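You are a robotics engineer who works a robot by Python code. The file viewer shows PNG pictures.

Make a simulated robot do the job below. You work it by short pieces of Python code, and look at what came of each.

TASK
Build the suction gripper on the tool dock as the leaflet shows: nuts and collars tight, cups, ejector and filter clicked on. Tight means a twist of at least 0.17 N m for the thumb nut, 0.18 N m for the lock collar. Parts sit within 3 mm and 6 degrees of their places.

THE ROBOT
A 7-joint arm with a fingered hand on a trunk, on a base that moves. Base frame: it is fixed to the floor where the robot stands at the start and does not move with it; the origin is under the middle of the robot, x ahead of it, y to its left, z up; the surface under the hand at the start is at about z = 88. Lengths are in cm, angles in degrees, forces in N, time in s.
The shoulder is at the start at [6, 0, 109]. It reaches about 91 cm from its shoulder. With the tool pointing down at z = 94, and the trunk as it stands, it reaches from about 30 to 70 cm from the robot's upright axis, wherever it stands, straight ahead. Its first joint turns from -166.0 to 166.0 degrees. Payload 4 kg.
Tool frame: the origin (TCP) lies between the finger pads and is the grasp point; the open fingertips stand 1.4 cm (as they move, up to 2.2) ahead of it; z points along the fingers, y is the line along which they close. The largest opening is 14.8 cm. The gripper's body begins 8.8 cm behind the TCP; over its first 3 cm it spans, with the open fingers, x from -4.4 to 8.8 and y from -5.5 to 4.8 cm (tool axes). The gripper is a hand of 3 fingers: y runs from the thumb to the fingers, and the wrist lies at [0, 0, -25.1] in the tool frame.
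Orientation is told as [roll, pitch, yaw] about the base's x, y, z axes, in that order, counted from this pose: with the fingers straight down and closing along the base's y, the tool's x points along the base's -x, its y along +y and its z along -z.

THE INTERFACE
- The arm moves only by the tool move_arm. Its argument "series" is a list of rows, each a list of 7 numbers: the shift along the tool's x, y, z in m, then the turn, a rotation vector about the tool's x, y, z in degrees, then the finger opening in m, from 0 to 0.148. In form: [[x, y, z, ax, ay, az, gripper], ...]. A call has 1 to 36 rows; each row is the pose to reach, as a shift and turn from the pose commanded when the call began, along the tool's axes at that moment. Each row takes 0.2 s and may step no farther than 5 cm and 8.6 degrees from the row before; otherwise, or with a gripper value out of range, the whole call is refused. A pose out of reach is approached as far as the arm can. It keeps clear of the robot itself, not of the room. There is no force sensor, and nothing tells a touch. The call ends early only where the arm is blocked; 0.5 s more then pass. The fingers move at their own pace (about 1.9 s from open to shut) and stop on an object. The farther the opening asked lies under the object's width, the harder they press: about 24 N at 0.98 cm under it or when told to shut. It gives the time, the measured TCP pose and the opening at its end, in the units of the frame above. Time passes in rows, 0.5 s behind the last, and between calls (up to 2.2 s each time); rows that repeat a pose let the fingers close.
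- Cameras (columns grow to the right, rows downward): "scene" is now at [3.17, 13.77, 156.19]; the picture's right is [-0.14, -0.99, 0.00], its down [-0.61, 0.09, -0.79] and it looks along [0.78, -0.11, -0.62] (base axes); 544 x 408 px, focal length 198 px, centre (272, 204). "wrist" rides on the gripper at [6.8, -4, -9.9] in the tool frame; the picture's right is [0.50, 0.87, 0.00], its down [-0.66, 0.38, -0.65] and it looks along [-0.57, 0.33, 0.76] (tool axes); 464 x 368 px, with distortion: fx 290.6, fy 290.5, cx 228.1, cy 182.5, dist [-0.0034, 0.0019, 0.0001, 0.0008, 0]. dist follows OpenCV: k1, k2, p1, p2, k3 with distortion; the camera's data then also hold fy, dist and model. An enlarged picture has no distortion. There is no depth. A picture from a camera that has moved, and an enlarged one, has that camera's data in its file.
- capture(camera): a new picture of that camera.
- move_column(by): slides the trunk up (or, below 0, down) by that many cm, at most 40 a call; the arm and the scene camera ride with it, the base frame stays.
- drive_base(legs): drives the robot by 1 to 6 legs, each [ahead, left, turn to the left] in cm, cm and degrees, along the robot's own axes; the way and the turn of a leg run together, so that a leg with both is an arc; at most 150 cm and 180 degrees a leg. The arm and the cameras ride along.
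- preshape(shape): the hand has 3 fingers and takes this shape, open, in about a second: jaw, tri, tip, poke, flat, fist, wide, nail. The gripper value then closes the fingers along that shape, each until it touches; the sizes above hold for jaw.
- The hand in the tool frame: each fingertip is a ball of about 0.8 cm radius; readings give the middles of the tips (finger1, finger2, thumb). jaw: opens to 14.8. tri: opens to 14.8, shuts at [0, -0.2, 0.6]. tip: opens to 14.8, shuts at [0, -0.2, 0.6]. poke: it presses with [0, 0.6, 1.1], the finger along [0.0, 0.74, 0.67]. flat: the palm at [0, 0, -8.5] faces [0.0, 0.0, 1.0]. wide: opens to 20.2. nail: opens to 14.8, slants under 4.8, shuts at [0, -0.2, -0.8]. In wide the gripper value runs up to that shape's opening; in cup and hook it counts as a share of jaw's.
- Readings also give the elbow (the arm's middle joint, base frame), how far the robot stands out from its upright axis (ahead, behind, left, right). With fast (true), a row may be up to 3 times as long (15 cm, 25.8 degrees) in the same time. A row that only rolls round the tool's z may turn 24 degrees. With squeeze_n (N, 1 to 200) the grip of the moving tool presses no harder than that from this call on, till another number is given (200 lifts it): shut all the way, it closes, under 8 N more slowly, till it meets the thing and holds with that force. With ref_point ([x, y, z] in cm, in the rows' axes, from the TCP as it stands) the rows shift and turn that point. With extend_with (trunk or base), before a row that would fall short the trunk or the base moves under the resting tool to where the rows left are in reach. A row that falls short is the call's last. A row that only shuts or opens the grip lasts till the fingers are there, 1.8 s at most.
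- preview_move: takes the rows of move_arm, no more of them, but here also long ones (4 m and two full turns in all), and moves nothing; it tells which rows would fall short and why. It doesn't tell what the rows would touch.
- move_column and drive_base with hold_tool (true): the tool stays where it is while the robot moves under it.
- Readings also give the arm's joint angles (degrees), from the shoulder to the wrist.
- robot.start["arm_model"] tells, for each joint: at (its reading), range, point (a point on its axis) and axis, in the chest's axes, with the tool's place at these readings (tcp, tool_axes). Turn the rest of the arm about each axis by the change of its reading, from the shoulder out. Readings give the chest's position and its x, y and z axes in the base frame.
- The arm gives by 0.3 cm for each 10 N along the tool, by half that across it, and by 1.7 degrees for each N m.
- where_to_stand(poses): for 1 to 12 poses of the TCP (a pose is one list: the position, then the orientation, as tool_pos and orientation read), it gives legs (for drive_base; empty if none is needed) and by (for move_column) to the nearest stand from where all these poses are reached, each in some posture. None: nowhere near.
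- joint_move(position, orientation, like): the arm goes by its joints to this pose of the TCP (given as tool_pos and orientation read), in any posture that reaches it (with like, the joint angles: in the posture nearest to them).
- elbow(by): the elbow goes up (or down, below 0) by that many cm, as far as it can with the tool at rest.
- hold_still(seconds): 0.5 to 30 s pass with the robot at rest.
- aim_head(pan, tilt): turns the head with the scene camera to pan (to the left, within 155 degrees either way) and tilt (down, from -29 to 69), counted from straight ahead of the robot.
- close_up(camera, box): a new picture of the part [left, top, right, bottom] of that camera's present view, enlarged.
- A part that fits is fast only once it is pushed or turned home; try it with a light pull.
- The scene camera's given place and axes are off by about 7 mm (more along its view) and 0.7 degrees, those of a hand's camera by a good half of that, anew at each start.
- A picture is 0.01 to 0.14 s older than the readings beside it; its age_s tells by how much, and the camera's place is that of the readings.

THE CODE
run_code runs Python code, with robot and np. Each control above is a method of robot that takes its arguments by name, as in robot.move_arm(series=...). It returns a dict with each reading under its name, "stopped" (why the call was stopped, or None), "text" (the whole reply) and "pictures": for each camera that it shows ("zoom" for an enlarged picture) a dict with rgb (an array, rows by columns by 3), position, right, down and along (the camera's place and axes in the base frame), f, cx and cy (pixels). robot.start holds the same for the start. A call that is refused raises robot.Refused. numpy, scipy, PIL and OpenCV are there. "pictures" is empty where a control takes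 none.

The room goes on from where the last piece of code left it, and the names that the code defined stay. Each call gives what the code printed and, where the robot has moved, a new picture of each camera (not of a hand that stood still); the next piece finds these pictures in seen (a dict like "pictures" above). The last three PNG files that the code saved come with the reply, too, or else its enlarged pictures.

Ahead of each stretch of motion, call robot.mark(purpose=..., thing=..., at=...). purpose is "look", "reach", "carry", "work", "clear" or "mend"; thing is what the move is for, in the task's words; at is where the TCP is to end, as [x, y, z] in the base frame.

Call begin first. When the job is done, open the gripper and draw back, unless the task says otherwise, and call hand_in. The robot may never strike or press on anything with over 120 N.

Request:
begin()

```text
The code runs in /workdir/runs/start0.
time: 0.0
tool_pos: [41.06, -14.83, 114.07]
orientation: [0.0, 0.0, 0.1]
opening: 14.77
shape: jaw
fingertips: [[7.17, 4.21, 0.59], [-7.09, 4.06, 0.58], [-0.09, -8.22, 0.57]]
joint angles: [-7.5, 4.1, -32.2, 98.5, 2.2, 78.0, -115.1]
elbow: [11.77, -1.25, 142.4]
trunk travel left (down, up): [-52.5, 6.5]
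robot x, y, heading: [0.33, -0.04, 0.3]
stands out: [49.4, 28.5, 32.5, 26.1]
chest position: [0.04, -0.02, 109.08]
chest axes: [[1.0, 0.0, 0.0], [0.0, 1.0, 0.0], [0.0, 0.0, 1.0]]
head pan, tilt: [-8.2, 38.2]
at 0 s; pictures: scene, wrist
```

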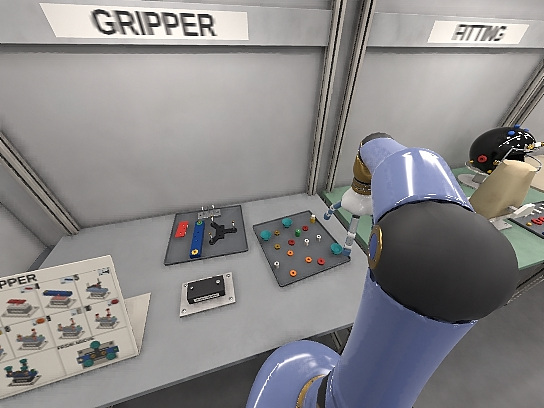

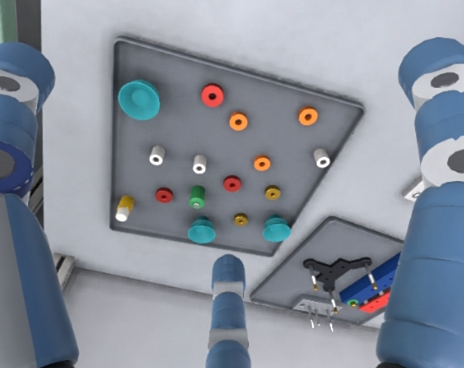

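```python
from PIL import Image
import cv2, json
print(robot.start.keys())
print(robot.start['arm_model'])
for k,p in robot.start['pictures'].items():
    print(k,{a:b for a,b in p.items() if a!='rgb'})
def save(p,name,scale=1):
    im=Image.fromarray(np.asarray(p['rgb']).astype(np.uint8))
    if scale!=1: im=im.resize((int(im.width*scale),int(im.height*scale)),Image.LANCZOS)
    im.save(name)
r=robot.close_up(camera='scene',box=[0,250,160,408])
print(r['text'])
z=r['pictures']['zoom']; print({a:b for a,b in z.items() if a!='rgb'}, z['rgb'].shape)
save(z,'a.png')
r=robot.close_up(camera='scene',box=[160,195,260,275]); save(r['pictures']['zoom'],'b.png')
r=robot.close_up(camera='scene',box=[245,200,365,295]); save(r['pictures']['zoom'],'c.png')
```

```text
dict_keys(['stopped', 'text', 'time', 'tool_pos', 'orientation', 'opening', 'shape', 'fingertips', 'joint angles', 'elbow', 'trunk travel left (down, up)', 'robot x, y, heading', 'stands out', 'chest position', 'chest axes', 'head pan, tilt', 'pictures', 'arm_model'])
{'at': [-7.54, 4.07, -32.22, 98.54, 2.19, 78.0, -115.1], 'range': [[-164.0, 164.0], [-84.0, 118.0], [-147.0, 147.0], [2.0, 147.0], [-164.0, 164.0], [-115.0, 115.0], [-172.0, 172.0]], 'point': [[6.0, 0.0, -16.17], [6.0, 0.0, 0.02], [6.71, 0.09, 10.09], [11.68, -1.22, 33.38], [21.59, -5.7, 34.8], [41.08, -14.82, 30.23], [41.08, -14.82, 23.23]], 'axis': [[0.0, 0.0, -1.0], [-0.1312, 0.9914, 0.0], [0.0704, 0.0093, 0.9975], [0.4162, 0.9085, -0.0378], [0.886, -0.4145, -0.2075], [0.4237, 0.9058, -0.0004], [0.0002, -0.0006, -1.0]], 'slides': [False, False, False, False, False, False, False], 'tcp': [41.08, -14.83, 5.16], 'tool_axes': [[-1.0, -0.0005, -0.0002], [-0.0005, 1.0, -0.0006], [0.0002, -0.0006, -1.0]]}
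scene {'position': array([  3.17,  13.77, 156.19]), 'right': array([-0.1434, -0.9897,  0.    ]), 'down': array([-0.6122,  0.0887, -0.7857]), 'along': array([ 0.7776, -0.1127, -0.6186]), 'f': 197.7, 'cx': 272.0, 'cy': 204.0, 'age_s': 0.03}
wrist {'position': array([ 34.27, -18.66, 124.18]), 'right': array([-0.5008,  0.8656, -0.0013]), 'down': array([0.6542, 0.3795, 0.6543]), 'along': array([ 0.5668,  0.3268, -0.7563]), 'f': 290.6, 'cx': 228.1, 'cy': 182.5, 'fy': 290.5, 'dist': array([-0.0034,  0.0019,  0.0001,  0.0008,  0.    ]), 'model': 'radial', 'age_s': 0.038}
2.58 times; it has an f, cx and cy of its own
{'position': array([  3.17,  13.77, 156.19]), 'right': array([-0.1434, -0.9897,  0.    ]), 'down': array([-0.6122,  0.0887, -0.7857]), 'along': array([ 0.7776, -0.1127, -0.6186]), 'f': 510.5, 'cx': 702.4, 'cy': -118.8, 'age_s': 0.03} (408, 544, 3)
at 0 s; pictures: a.png, b.png, c.png
```

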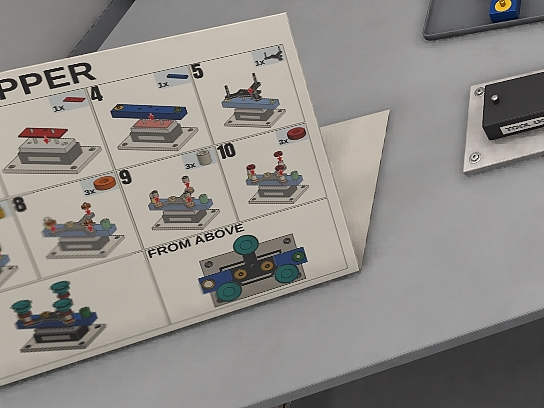

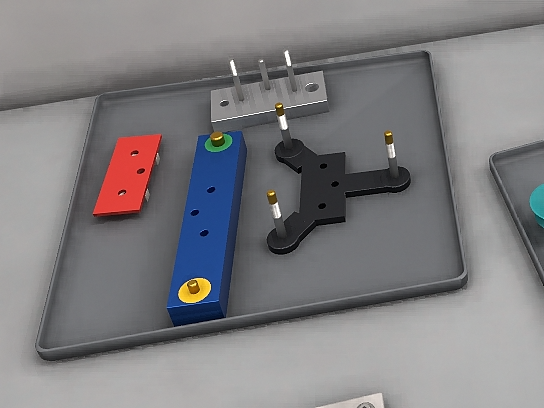

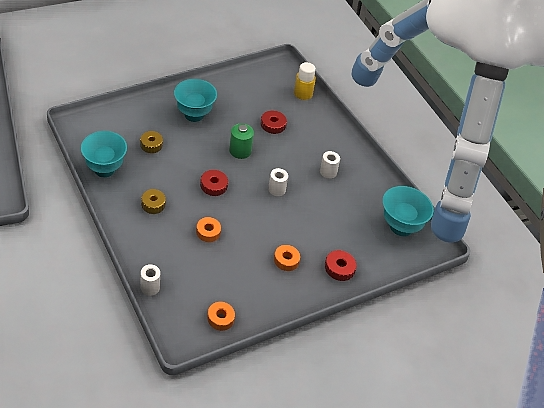

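```python
robot.mark(purpose='look',thing='leaflet',at=[41.06,-14.83,114.07])
r=robot.aim_head(pan=30,tilt=48)
print(r['text'])
r=robot.capture(camera='scene')
p=r['pictures']['scene']; print({a:b for a,b in p.items() if a!='rgb'})
save(p,'a.png',2)
```

```text
time: 1.4
tool_pos: [41.06, -14.83, 114.07]
orientation: [0.0, 0.0, 0.1]
opening: 14.77
shape: jaw
fingertips: [[7.17, 4.21, 0.59], [-7.09, 4.06, 0.58], [-0.09, -8.22, 0.57]]
joint angles: [-7.5, 4.1, -32.2, 98.5, 2.2, 78.0, -115.1]
elbow: [11.77, -1.25, 142.4]
trunk travel left (down, up): [-52.5, 6.5]
robot x, y, heading: [0.33, -0.04, 0.3]
stands out: [49.4, 28.5, 33.9, 26.1]
chest position: [0.04, -0.02, 109.08]
chest axes: [[1.0, 0.0, 0.0], [0.0, 1.0, 0.0], [0.0, 0.0, 1.0]]
head pan, tilt: [29.9, 47.9]
{'position': array([  1.32,  19.3 , 154.68]), 'right': array([ 0.4986, -0.8669,  0.    ]), 'down': array([-0.6433, -0.37  , -0.6702]), 'along': array([ 0.581 ,  0.3341, -0.7422]), 'f': 197.7, 'cx': 272.0, 'cy': 204.0, 'age_s': 0.03}
at 1 s; pictures: scene, wrist, a.png
```

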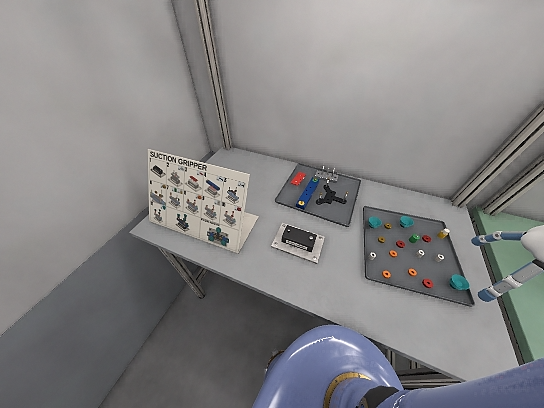

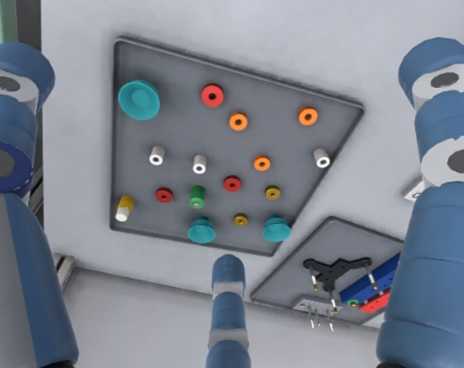

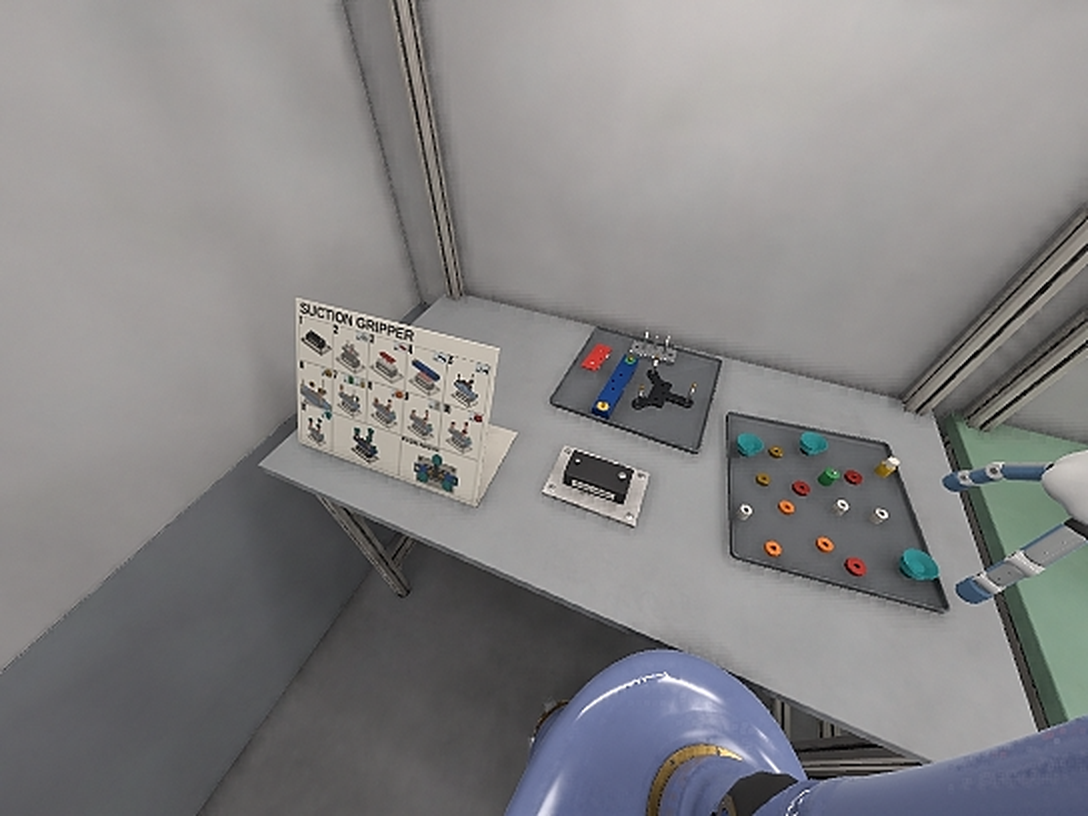

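```python
def zoom(box,name=None,cam='scene',scale=2):
    r=robot.close_up(camera=cam,box=box); z=r['pictures']['zoom']
    if name: save(z,name,scale)
    return z
z=zoom([142,145,258,255],'a.png')
z=zoom([145,152,215,205],'b.png')
z=zoom([185,165,255,218],'c.png')
print(z['f'])
```

```text
1521.7
at 1 s; pictures: a.png, b.png, c.png
```

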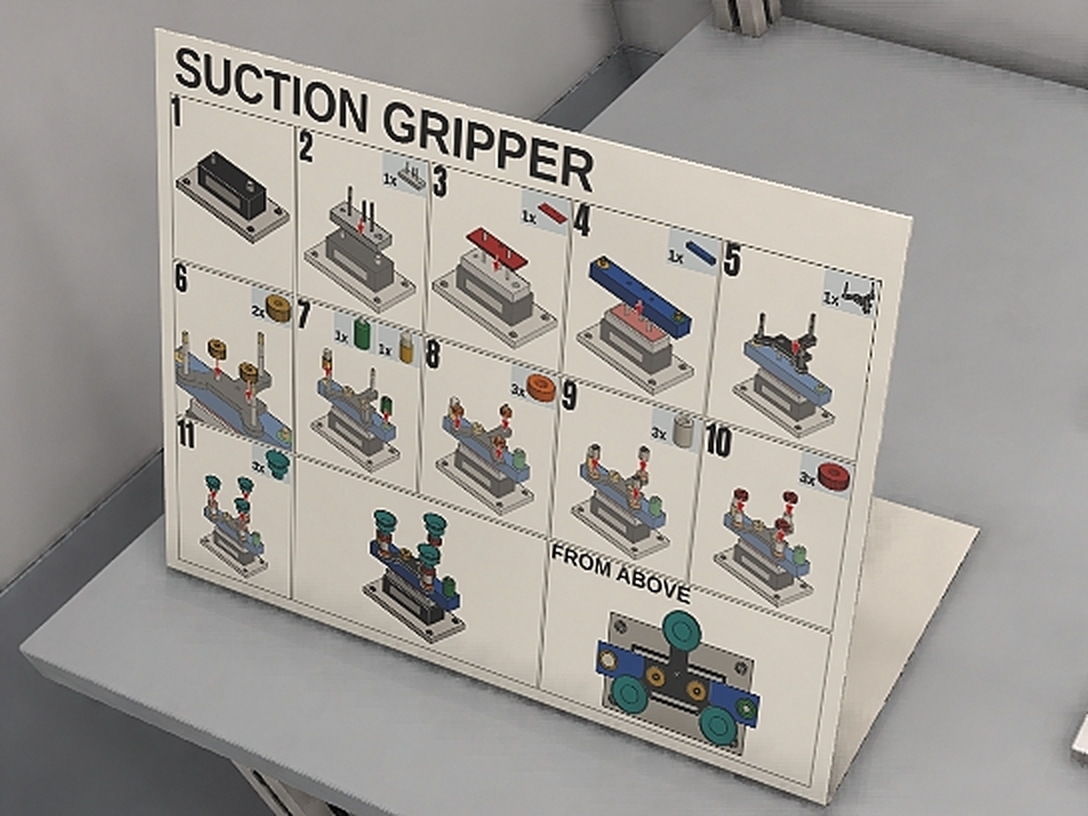

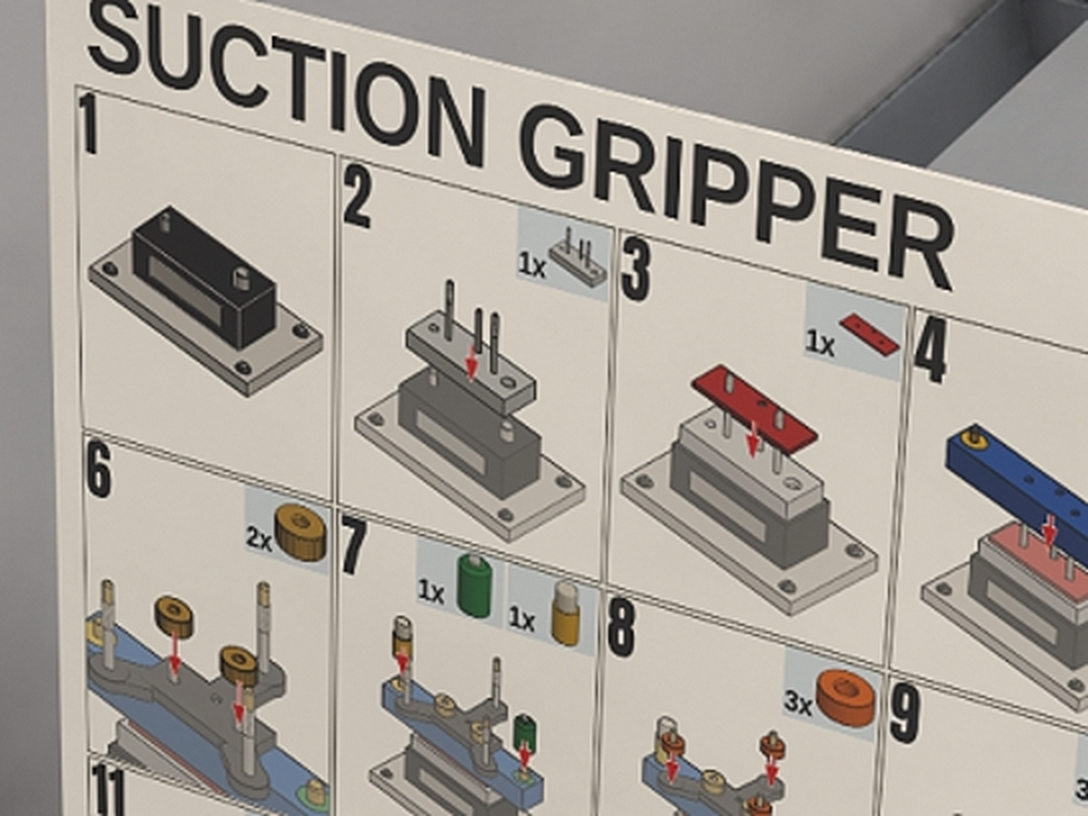

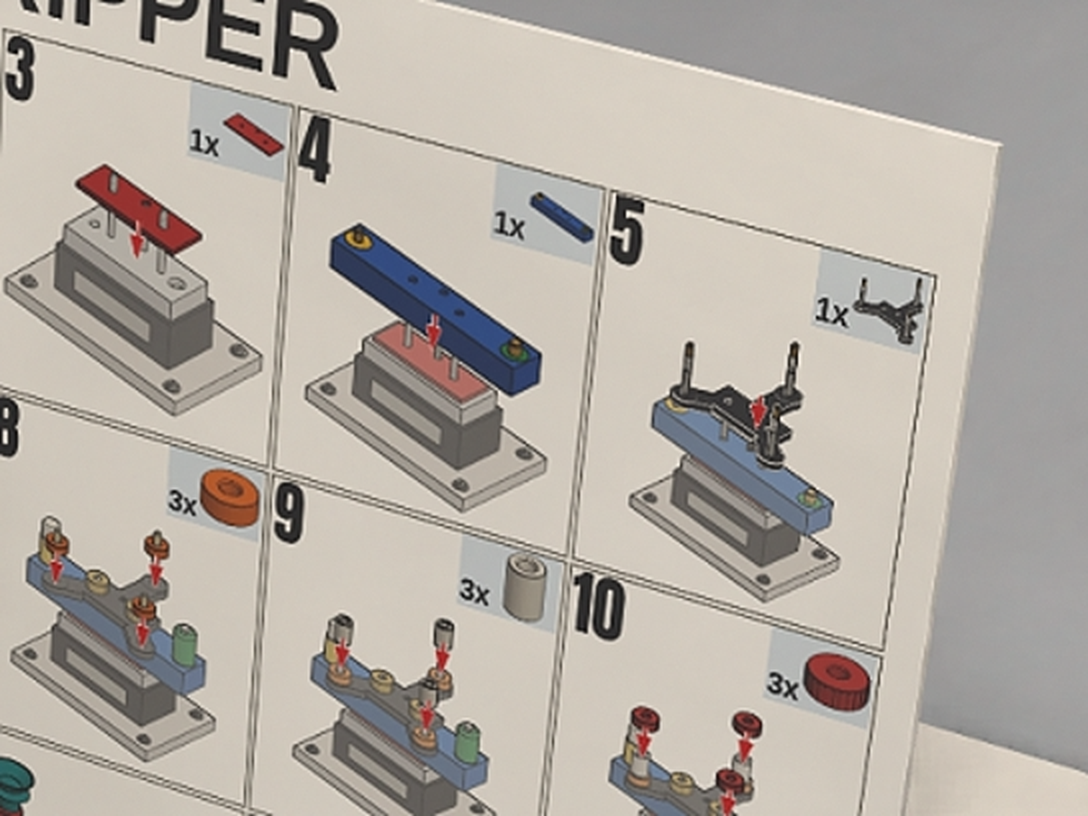

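```python
z=zoom([145,180,205,235],'a.png')
z=zoom([185,200,250,255],'b.png')
z=zoom([262,215,332,268],'c.png')
```

```text
at 1 s; pictures: a.png, b.png, c.png
```

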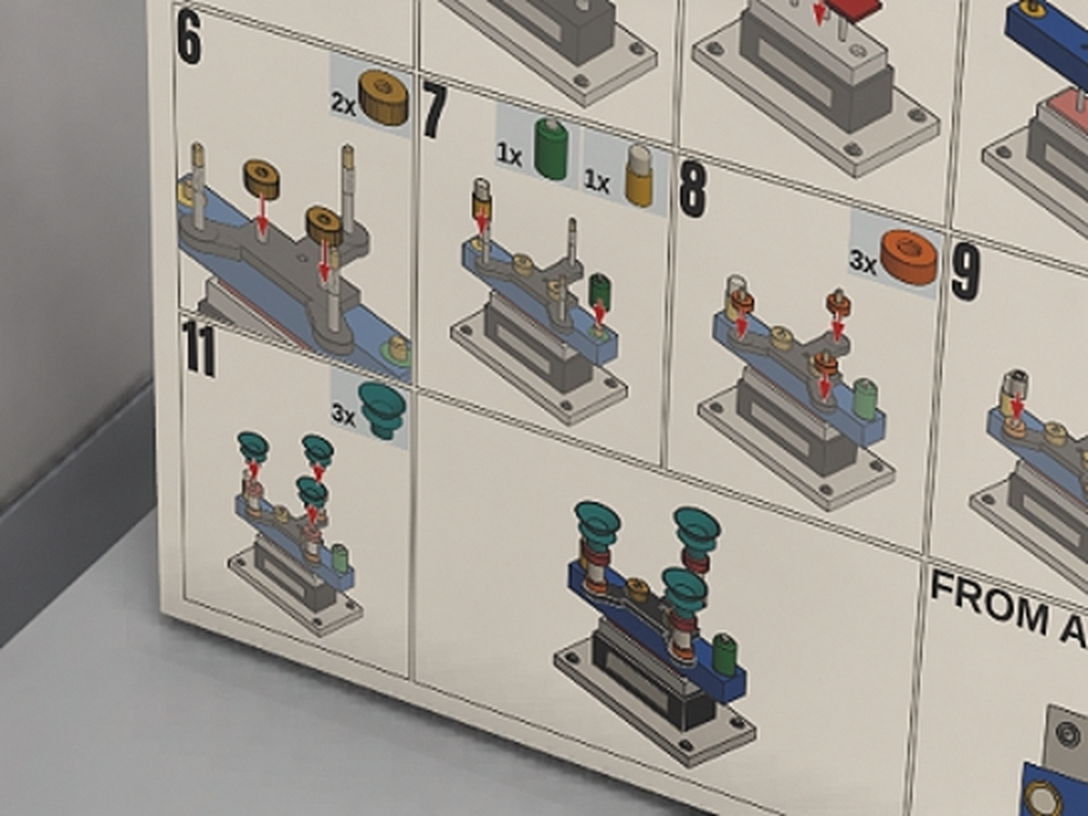

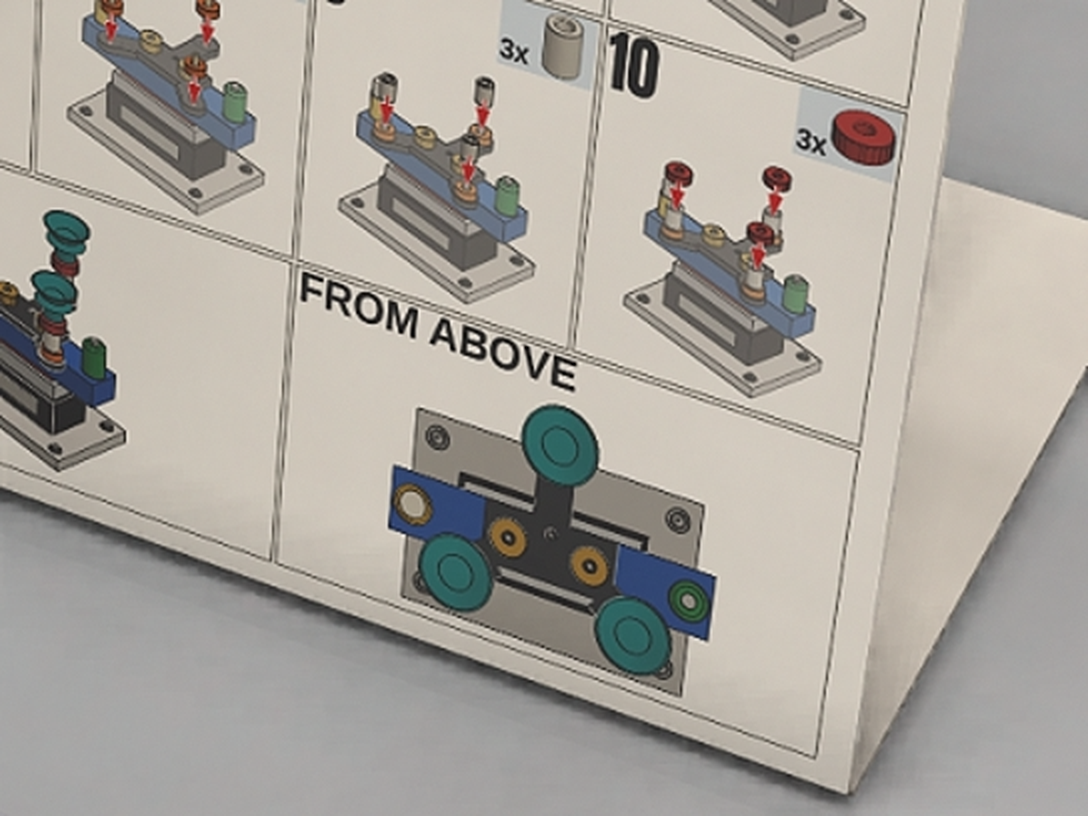

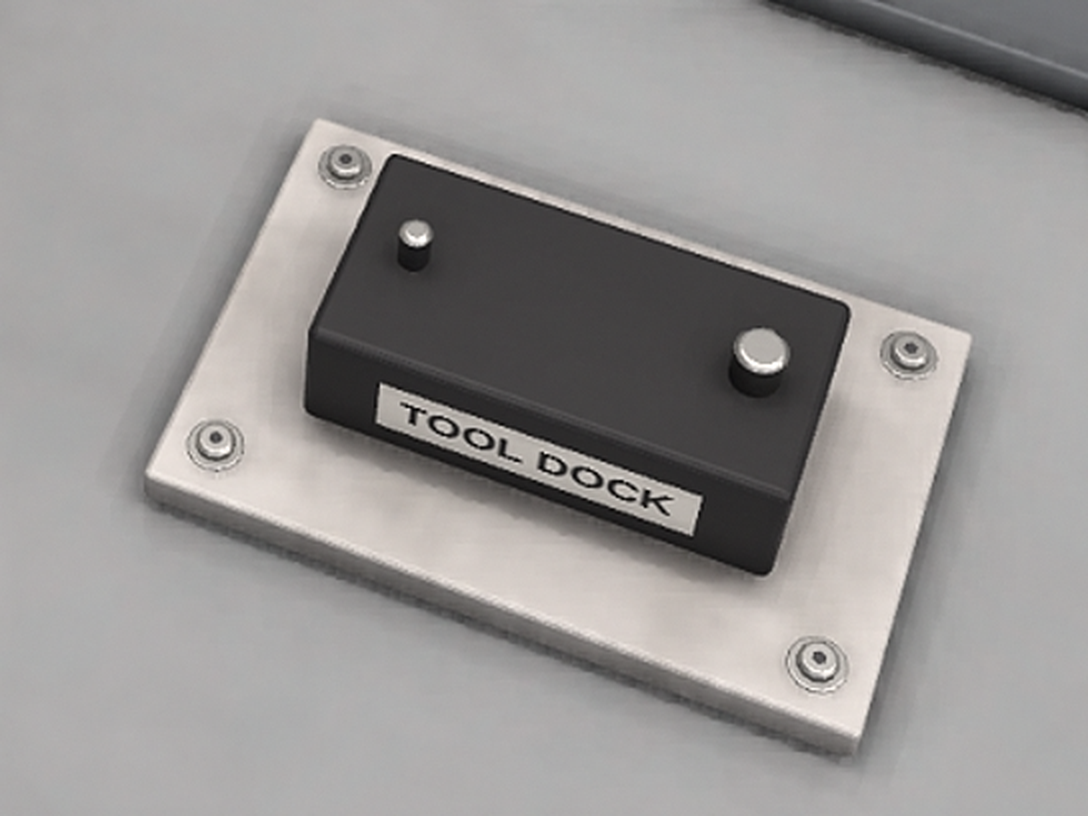

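```python
z=zoom([270,158,366,230],'a.png')
z=zoom([300,160,360,205],'b.png')
z=zoom([275,165,335,215],'c.png')
```

```text
at 1 s; pictures: a.png, b.png, c.png
```

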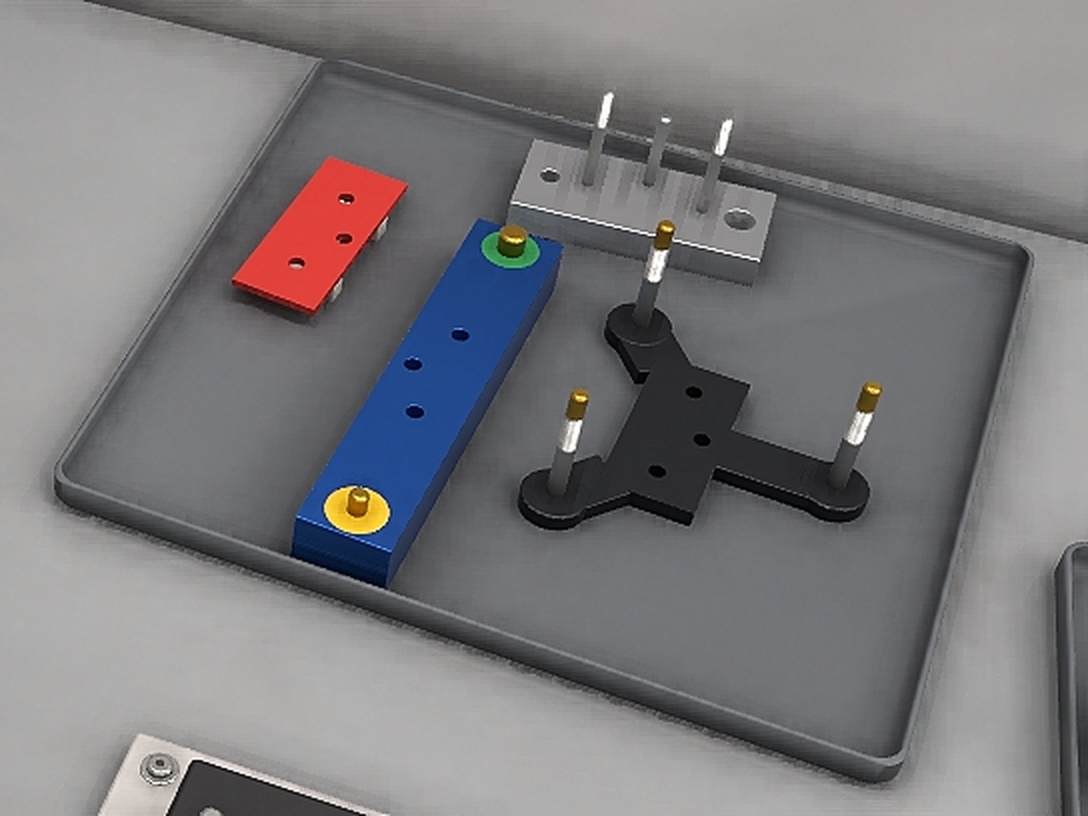

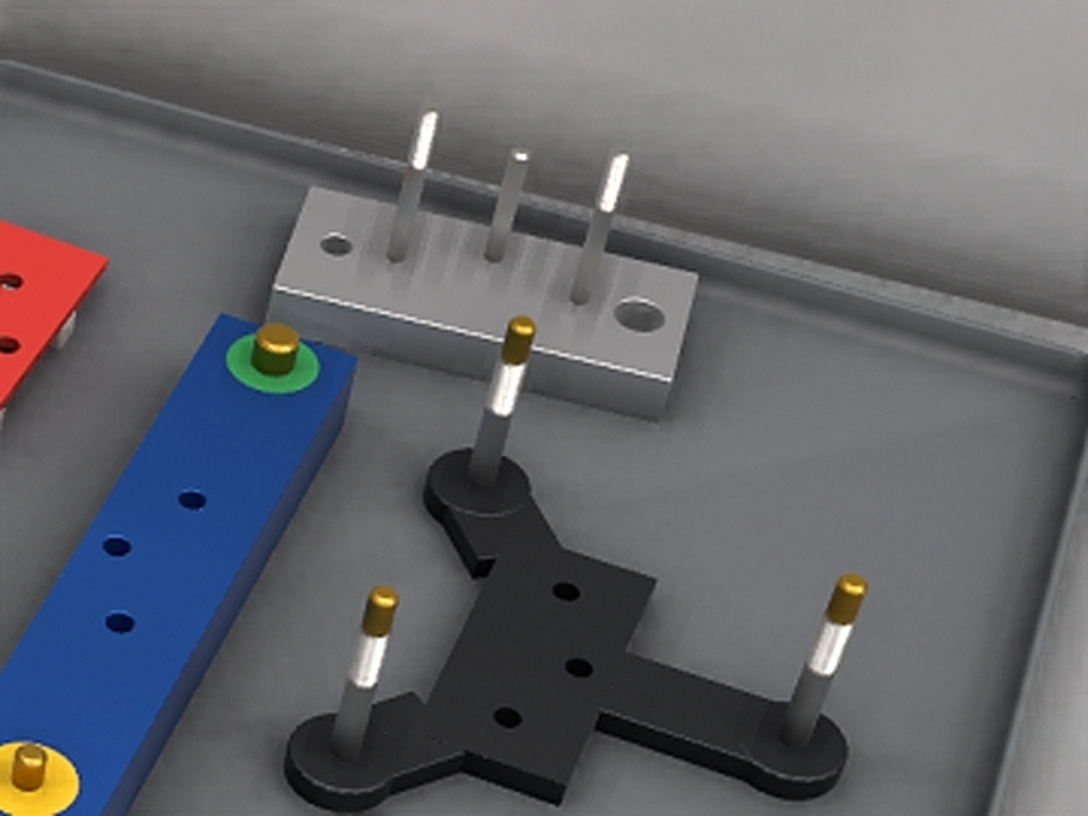

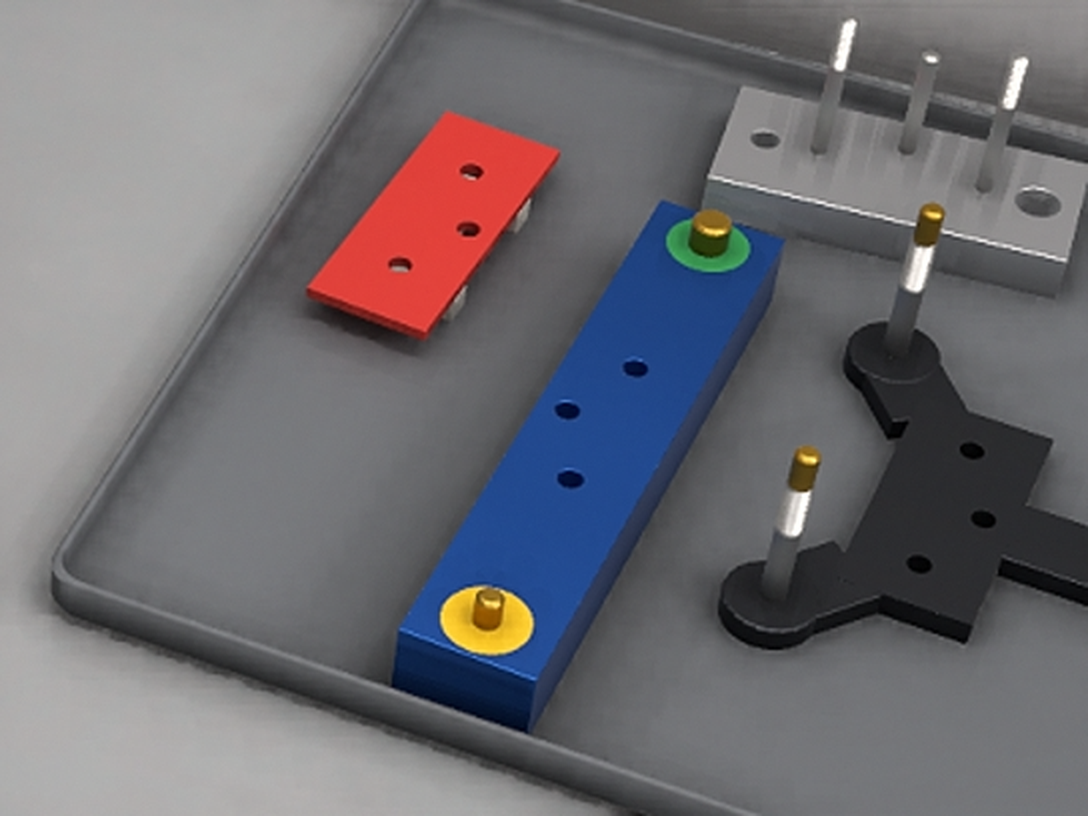

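```python
from scipy.spatial.transform import Rotation as Rot
from scipy.optimize import least_squares
import pickle, os
np.set_printoptions(precision=3,suppress=True,linewidth=160)
R0=np.diag([-1.,1.,-1.])
def ori2R(o): return Rot.from_euler('xyz',o,degrees=True).as_matrix()@R0
def R2ori(R): return Rot.from_matrix(R@R0.T).as_euler('xyz',degrees=True)
PICS={}
STATE={k:v for k,v in robot.start.items() if k not in('pictures',)}
def keep(name,p,cam):
    d={k:(np.array(v) if not isinstance(v,(str,float,int)) else v) for k,v in p.items()}
    d['cam']=cam; d['state']={k:v for k,v in STATE.items() if k not in('pictures','text','arm_model')}
    PICS[name]=d
    return d
def Z(name,box,cam='scene',scale=2,show=True):
    z=robot.close_up(camera=cam,box=[float(b) for b in box])['pictures']['zoom']
    d=keep(name,z,cam)
    if show: save(z,name+'.png',scale)
    return d
def ray0(p,u,v):
    d=p['along']+p['right']*(u-p['cx'])/p['f']+p['down']*(v-p['cy'])/p.get('fy',p['f'])
    return np.array(p['position']),d/np.linalg.norm(d)
def onz0(p,u,v,z):
    o,d=ray0(p,u,v); return o+d*(z-o[2])/d[2]
keep('s0',robot.start['pictures']['scene'],'scene'); keep('w0',robot.start['pictures']['wrist'],'wrist')
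r=robot.capture(camera='scene'); print(r.keys())
STATE.update({'head pan, tilt':[29.9,47.9]})
s1=keep('s1',r['pictures']['scene'],'scene')
for n,(u,v) in dict(tableFL=(130,232),tableBL=(222,147),tableFR=(440,370),wall=(400,187),dock=(297,243),tr1a=(299,163),tr1b=(361,179),tr1c=(349,226),tr1d=(276,202),tr2a=(364,207),tr2b=(444,222),tr2c=(473,305),tr2d=(366,278),leafR=(238,252),leafBack=(259,215)).items():
    print(n,onz0(s1,u,v,88))
Z('s1_tray2',[358,200,478,310]); Z('w0_tray2',[100,30,370,260],'wrist'); Z('w0_tray1',[280,225,420,335],'wrist')
```

```text
dict_keys(['stopped', 'text', 'taken', 'pictures'])
tableFL [11.816 91.336 88.   ]
tableBL [79.102 99.469 88.   ]
tableFR [ 25.057 -17.145  88.   ]
wall [94.744  0.272 88.   ]
dock [40.756 30.852 88.   ]
tr1a [87.82  51.627 88.   ]
tr1b [91.262 18.35  88.   ]
tr1c [58.761 15.65  88.   ]
tr1d [55.504 48.342 88.   ]
tr2a [72.51  12.659 88.   ]
tr2b [ 80.701 -18.372  88.   ]
tr2c [ 48.    -25.967  88.   ]
tr2d [40.082  4.758 88.   ]
leafR [26.304 48.285 88.   ]
leafBack [45.154 50.995 88.   ]
at 1 s; pictures: s1_tray2.png, w0_tray2.png, w0_tray1.png
```

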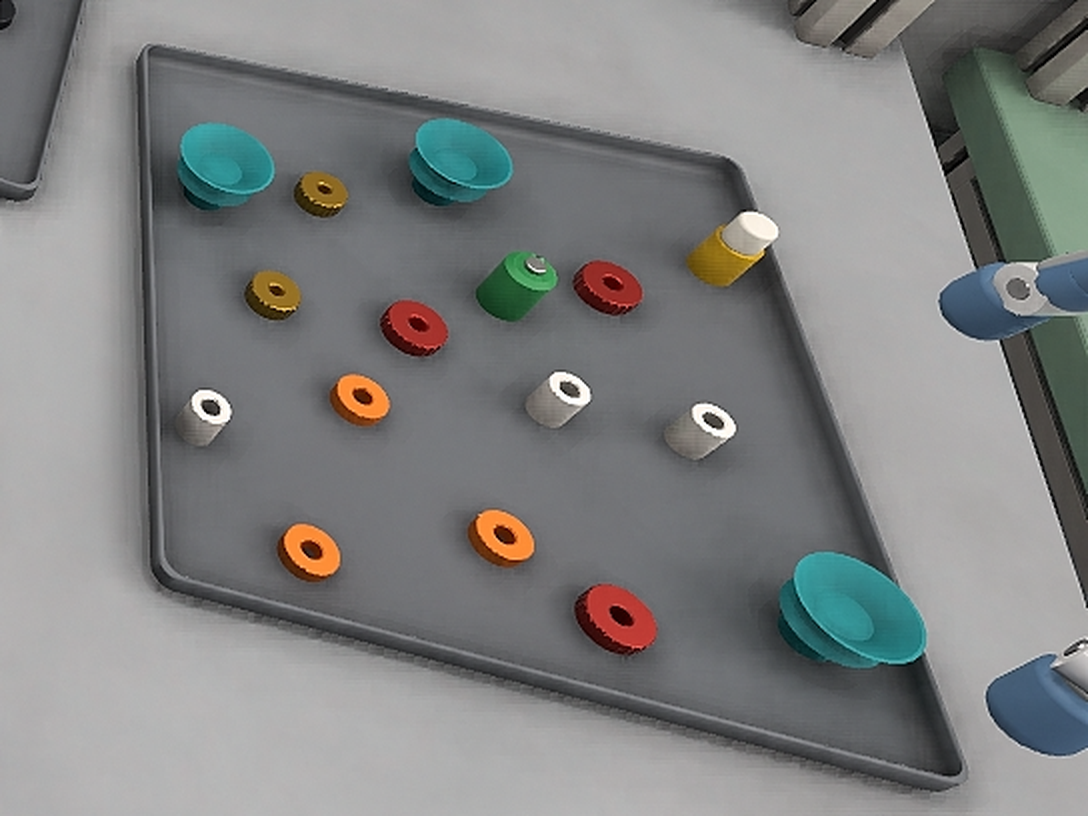

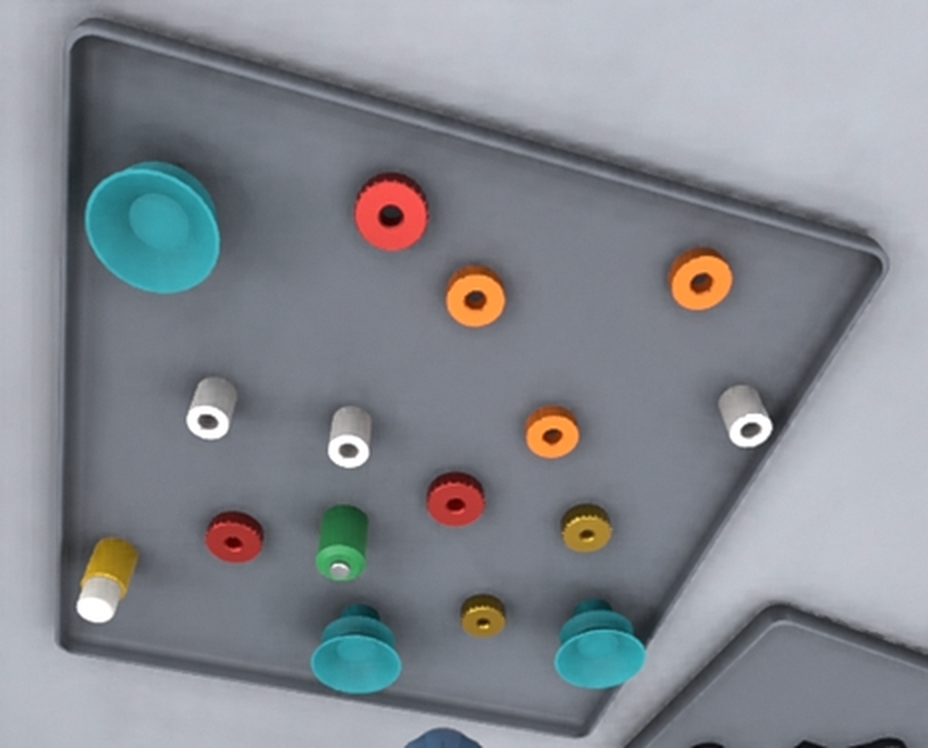

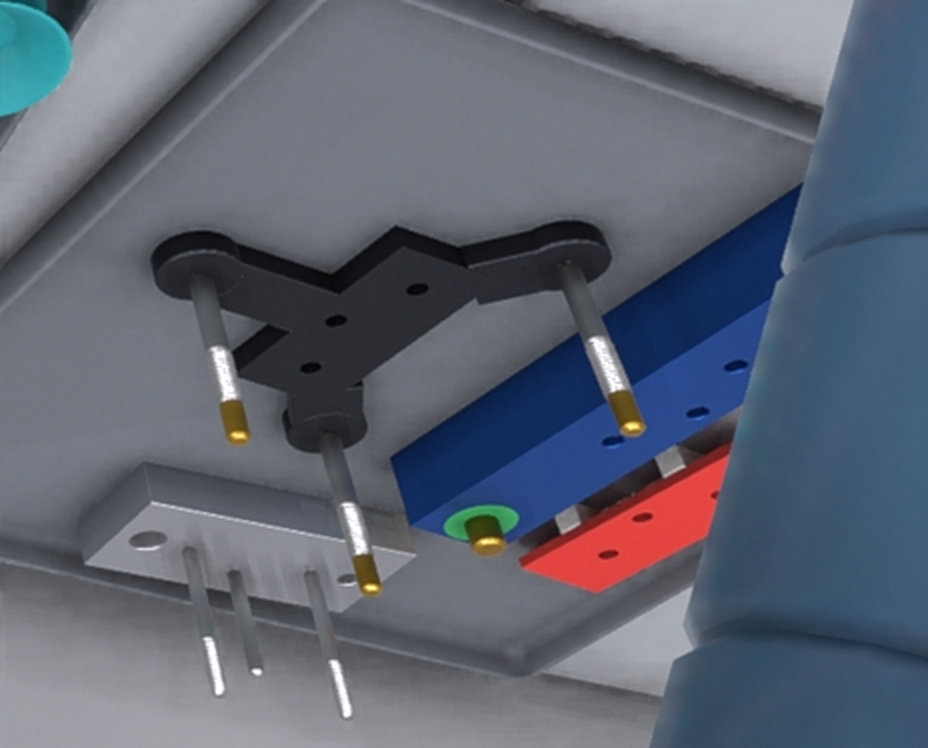

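```python
def tri0(obs):
    A=np.zeros((3,3));b=np.zeros(3);rs=[]
    for n,u,v in obs:
        o,d=ray0(PICS[n],u/2,v/2); M=np.eye(3)-np.outer(d,d); A+=M;b+=M@o;rs.append((o,M))
    X=np.linalg.solve(A,b); return X,[round(float(np.linalg.norm(M@(X-o))),2) for o,M in rs]
T2=dict(colA=((621,615),(391,214)),or1=((505,535),(475,299)),or2=((312,549),(702,282)),or3=((362,396),(552,436)),wh1=((712,421),(208,421)),wh2=((568,388),(348,451)),wh3=((211,407),(751,429)),colB=((417,324),(455,504)),colC=((611,284),(233,542)),nut1=((276,290),(586,534)),nut2=((324,189),(483,623)),green=((536,263),(339,571)),filt=((757,229),(95,606)))
for k,(a,b) in T2.items(): print(k,*tri0([('s1_tray2',*a),('w0_tray2',*b)]))
Z('s1_tray1',[270,158,366,230],show=False)
T1=dict(stemA=((872,388),(238,436)),stemB=((579,395),(632,428)),stemC=((667,226),(370,588)),h1=((657,471),(417,289)),h2=((702,440),(336,320)),h3=((694,392),(311,368)),adBig=((739,218),(148,541)),adSmall=((550,175),(347,580)),studR=((728,119),(220,693)),pin=((666,118),(257,672)),studL=((610,94),(348,715)),gport=((513,233),(489,546)),bh1=((460,335),(613,441)),bh2=((413,364),(698,413)),bh3=((415,412),(736,367)),gh1=((346,198),(608,554)),gh2=((344,238),(642,517)))
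for k,(a,b) in T1.items(): print(k,*tri0([('s1_tray1',*a),('w0_tray1',*b)]))
```

```text
colA [ 48.245 -12.824  89.557] [0.51, 0.51]
or1 [49.728 -8.121 89.56 ] [0.52, 0.52]
or2 [44.565 -0.562 89.524] [0.46, 0.46]
or3 [53.86  -1.472 89.71 ] [0.51, 0.51]
wh1 [ 59.448 -15.457  91.41 ] [0.6, 0.6]
wh2 [58.079 -9.533 91.25 ] [0.56, 0.56]
wh3 [48.499  5.13  91.052] [0.45, 0.45]
colB [59.384 -3.29  89.963] [0.54, 0.54]
colC [ 66.601 -11.591  90.375] [0.59, 0.59]
nut1 [57.839  3.265 90.02 ] [0.51, 0.51]
nut2 [65.597  2.141 90.341] [0.55, 0.55]
green [63.596 -7.106 92.79 ] [0.52, 0.52]
filt [ 70.486 -16.284  93.73 ] [0.56, 0.56]
stemA [70.277 21.609 95.332] [0.43, 0.43]
stemB [64.375 31.131 95.293] [0.39, 0.39]
stemC [75.281 31.429 95.429] [0.4, 0.4]
h1 [67.465 27.971 90.001] [0.43, 0.43]
h2 [69.984 26.957 90.044] [0.43, 0.43]
h3 [72.406 28.112 90.124] [0.44, 0.44]
adBig [82.871 29.764 91.035] [0.44, 0.44]
adSmall [81.617 38.039 90.975] [0.44, 0.44]
studR [82.516 31.341 96.054] [0.43, 0.43]
pin [83.188 33.998 94.589] [0.39, 0.39]
studL [81.641 36.266 96.072] [0.43, 0.43]
gport [74.921 37.495 92.726] [0.39, 0.39]
bh1 [68.941 37.298 91.807] [0.4, 0.4]
bh2 [66.385 38.296 91.803] [0.39, 0.39]
bh3 [63.937 37.155 91.773] [0.41, 0.41]
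gh1 [75.93  45.437 90.631] [0.39, 0.39]
gh2 [73.445 44.409 90.593] [0.39, 0.39]
at 1 s; pictures: 021_zoom.png
```

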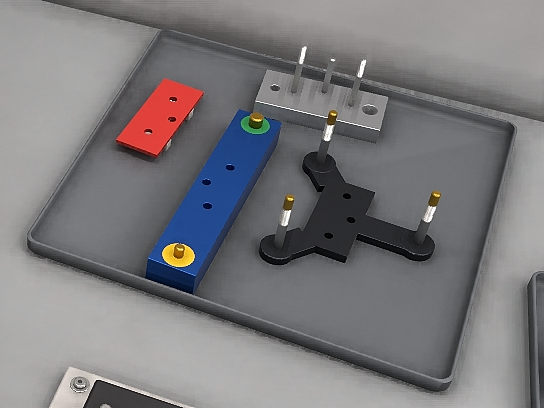

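```python
def wts(poses):
    r=robot.where_to_stand(poses=poses); return r['text']
ad=[82.3,34,90.5,0,0,-82]; dk=[39.5,30.5,96,0,0,-82]
print(wts([ad]))
print(wts([ad,dk]))
print(wts([ad,dk,[73,45,91,0,0,0],[70,-16,92,0,0,0],[45,0,90,0,0,0],[48,-21,92,0,0,0],[37,25,104,0,0,0],[37,36,104,0,0,0]]))
print(wts([dk,[70,-16,92,0,0,0],[45,0,90,0,0,0],[48,-21,92,0,0,0],[37,25,104,0,0,0],[37,36,104,0,0,0]]))
Z('s1_body',[200,260,400,408])
```

```text
legs: [[22.5, 30.0, 0.0], [0.0, 0.0, 15.0]]
by: -20.0
legs: [[22.5, 22.5, 0.0], [0.0, 0.0, 15.0]]
by: -20.0
legs: [[22.5, 15.0, 0.0], [0.0, 0.0, 15.0]]
by: -20.0
legs: [[22.5, 0.0, 0.0]]
by: -20.0
at 1 s; pictures: scene, wrist, s1_body.png
```

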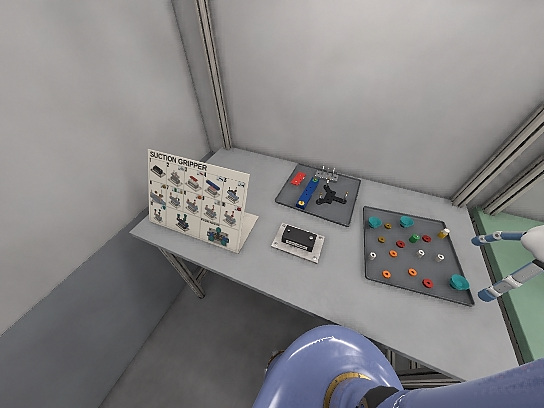

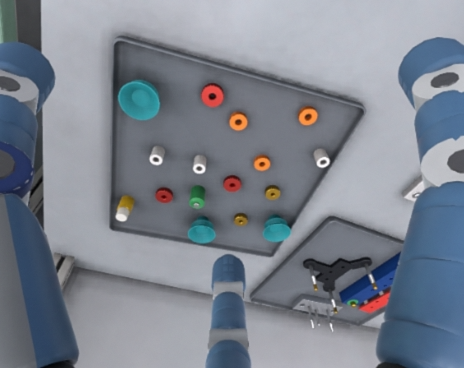

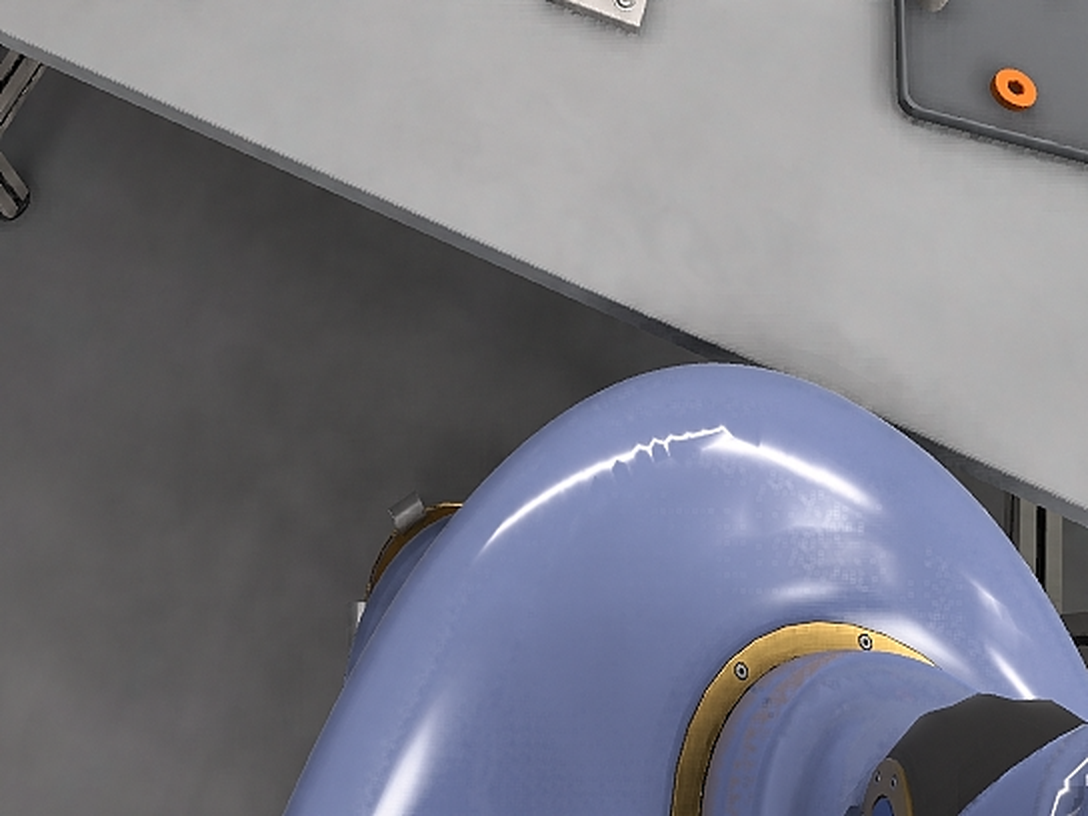

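```python
p=PICS['s1_body']
for z in (80,84,88,92,96):
    P=np.array([onz0(p,u/2,v/2,z) for u,v in [(672,800),(700,700),(760,640),(830,622),(900,640),(935,665)]])
    f=least_squares(lambda c:np.linalg.norm(P[:,:2]-c[:2],axis=1)-c[2],[6,0,8]); print(z,f.x)
print([onz0(p,u/2,v/2,88.5) for u,v in [(0,30),(400,205),(750,358),(1088,505)]])
for x in (68,71,73,76,80,85):
    print(x,wts([[x,0,94,0,0,0]]).replace('\n',' '))
for t in (0,15,25,35,45):
    print('tilt',t,wts([[82.3,34,90.5,0,-t,0]]).replace('\n',' '))
print(wts([[50,60,94,0,0,0]]))
print(wts([[65,45,94,0,0,0]]))
print(wts([[-80,0,94,0,0,0]]))
```

```text
80 [ 6.238 -4.184  9.623]
84 [ 5.974 -2.926  9.107]
88 [ 5.711 -1.668  8.592]
92 [ 5.448 -0.41   8.076]
96 [5.184 0.848 7.561]
[array([15.744, 57.043, 88.5  ]), array([19.326, 29.086, 88.5  ]), array([21.908,  8.981, 88.5  ]), array([24.058, -7.498, 88.5  ])]
68 legs: [[22.5, 0.0, 0.0]] by: -20.0
71 legs: [[22.5, 0.0, 0.0]] by: -20.0
73 legs: [[22.5, 0.0, 0.0]] by: -20.0
76 legs: [[22.5, 0.0, 0.0]] by: -20.0
80 legs: [[22.5, 0.0, 0.0]] by: -20.0
85 legs: None by: None
tilt 0 legs: [[22.5, 30.0, 0.0], [0.0, 0.0, 15.0]] by: -20.0
tilt 15 legs: [[22.5, 30.0, 0.0], [0.0, 0.0, 15.0]] by: -20.0
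tilt 25 legs: [[22.5, 15.0, 0.0], [0.0, 0.0, 15.0]] by: -20.0
tilt 35 legs: [[15.0, 22.5, 0.0]] by: -20.0
tilt 45 legs: [[15.0, 15.0, 0.0]] by: -20.0
legs: [[15.0, 30.0, 0.0]]
by: -20.0
legs: [[22.5, 22.5, 0.0], [0.0, 0.0, 15.0]]
by: -20.0
legs: [[-37.5, 0.0, 0.0]]
by: 0.0
at 1 s; pictures: scene, wrist
```

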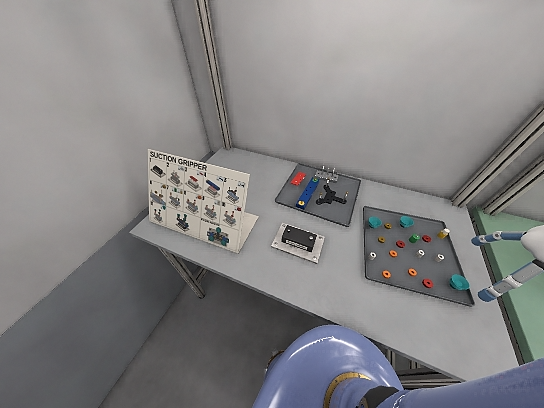

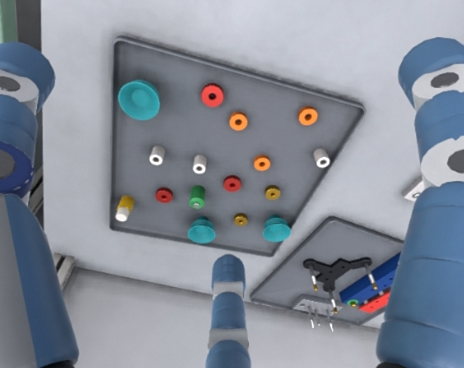

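```python
def upd(r):
    for k,v in r.items():
        if k not in('pictures','text'): STATE[k]=v
    return r
robot.mark(purpose='look',thing='gap between trunk and table',at=[41.06,-14.83,114.07])
r=upd(robot.aim_head(pan=0,tilt=69))
p=keep('s2',robot.capture(camera='scene')['pictures']['scene'],'scene')
print({a:b for a,b in p.items() if a not in('rgb','state')})
Z('s2_body',[170,160,450,370])
```

```text
{'position': array([ -0.11,  15.09, 152.04]), 'right': array([-0.001, -1.   ,  0.   ]), 'down': array([-0.932,  0.001, -0.361]), 'along': array([ 0.361, -0.   , -0.932]), 'f': 197.7, 'cx': 272.0, 'cy': 204.0, 'age_s': 0.04, 'cam': 'scene'}
at 3 s; pictures: scene, wrist, s2_body.png
```

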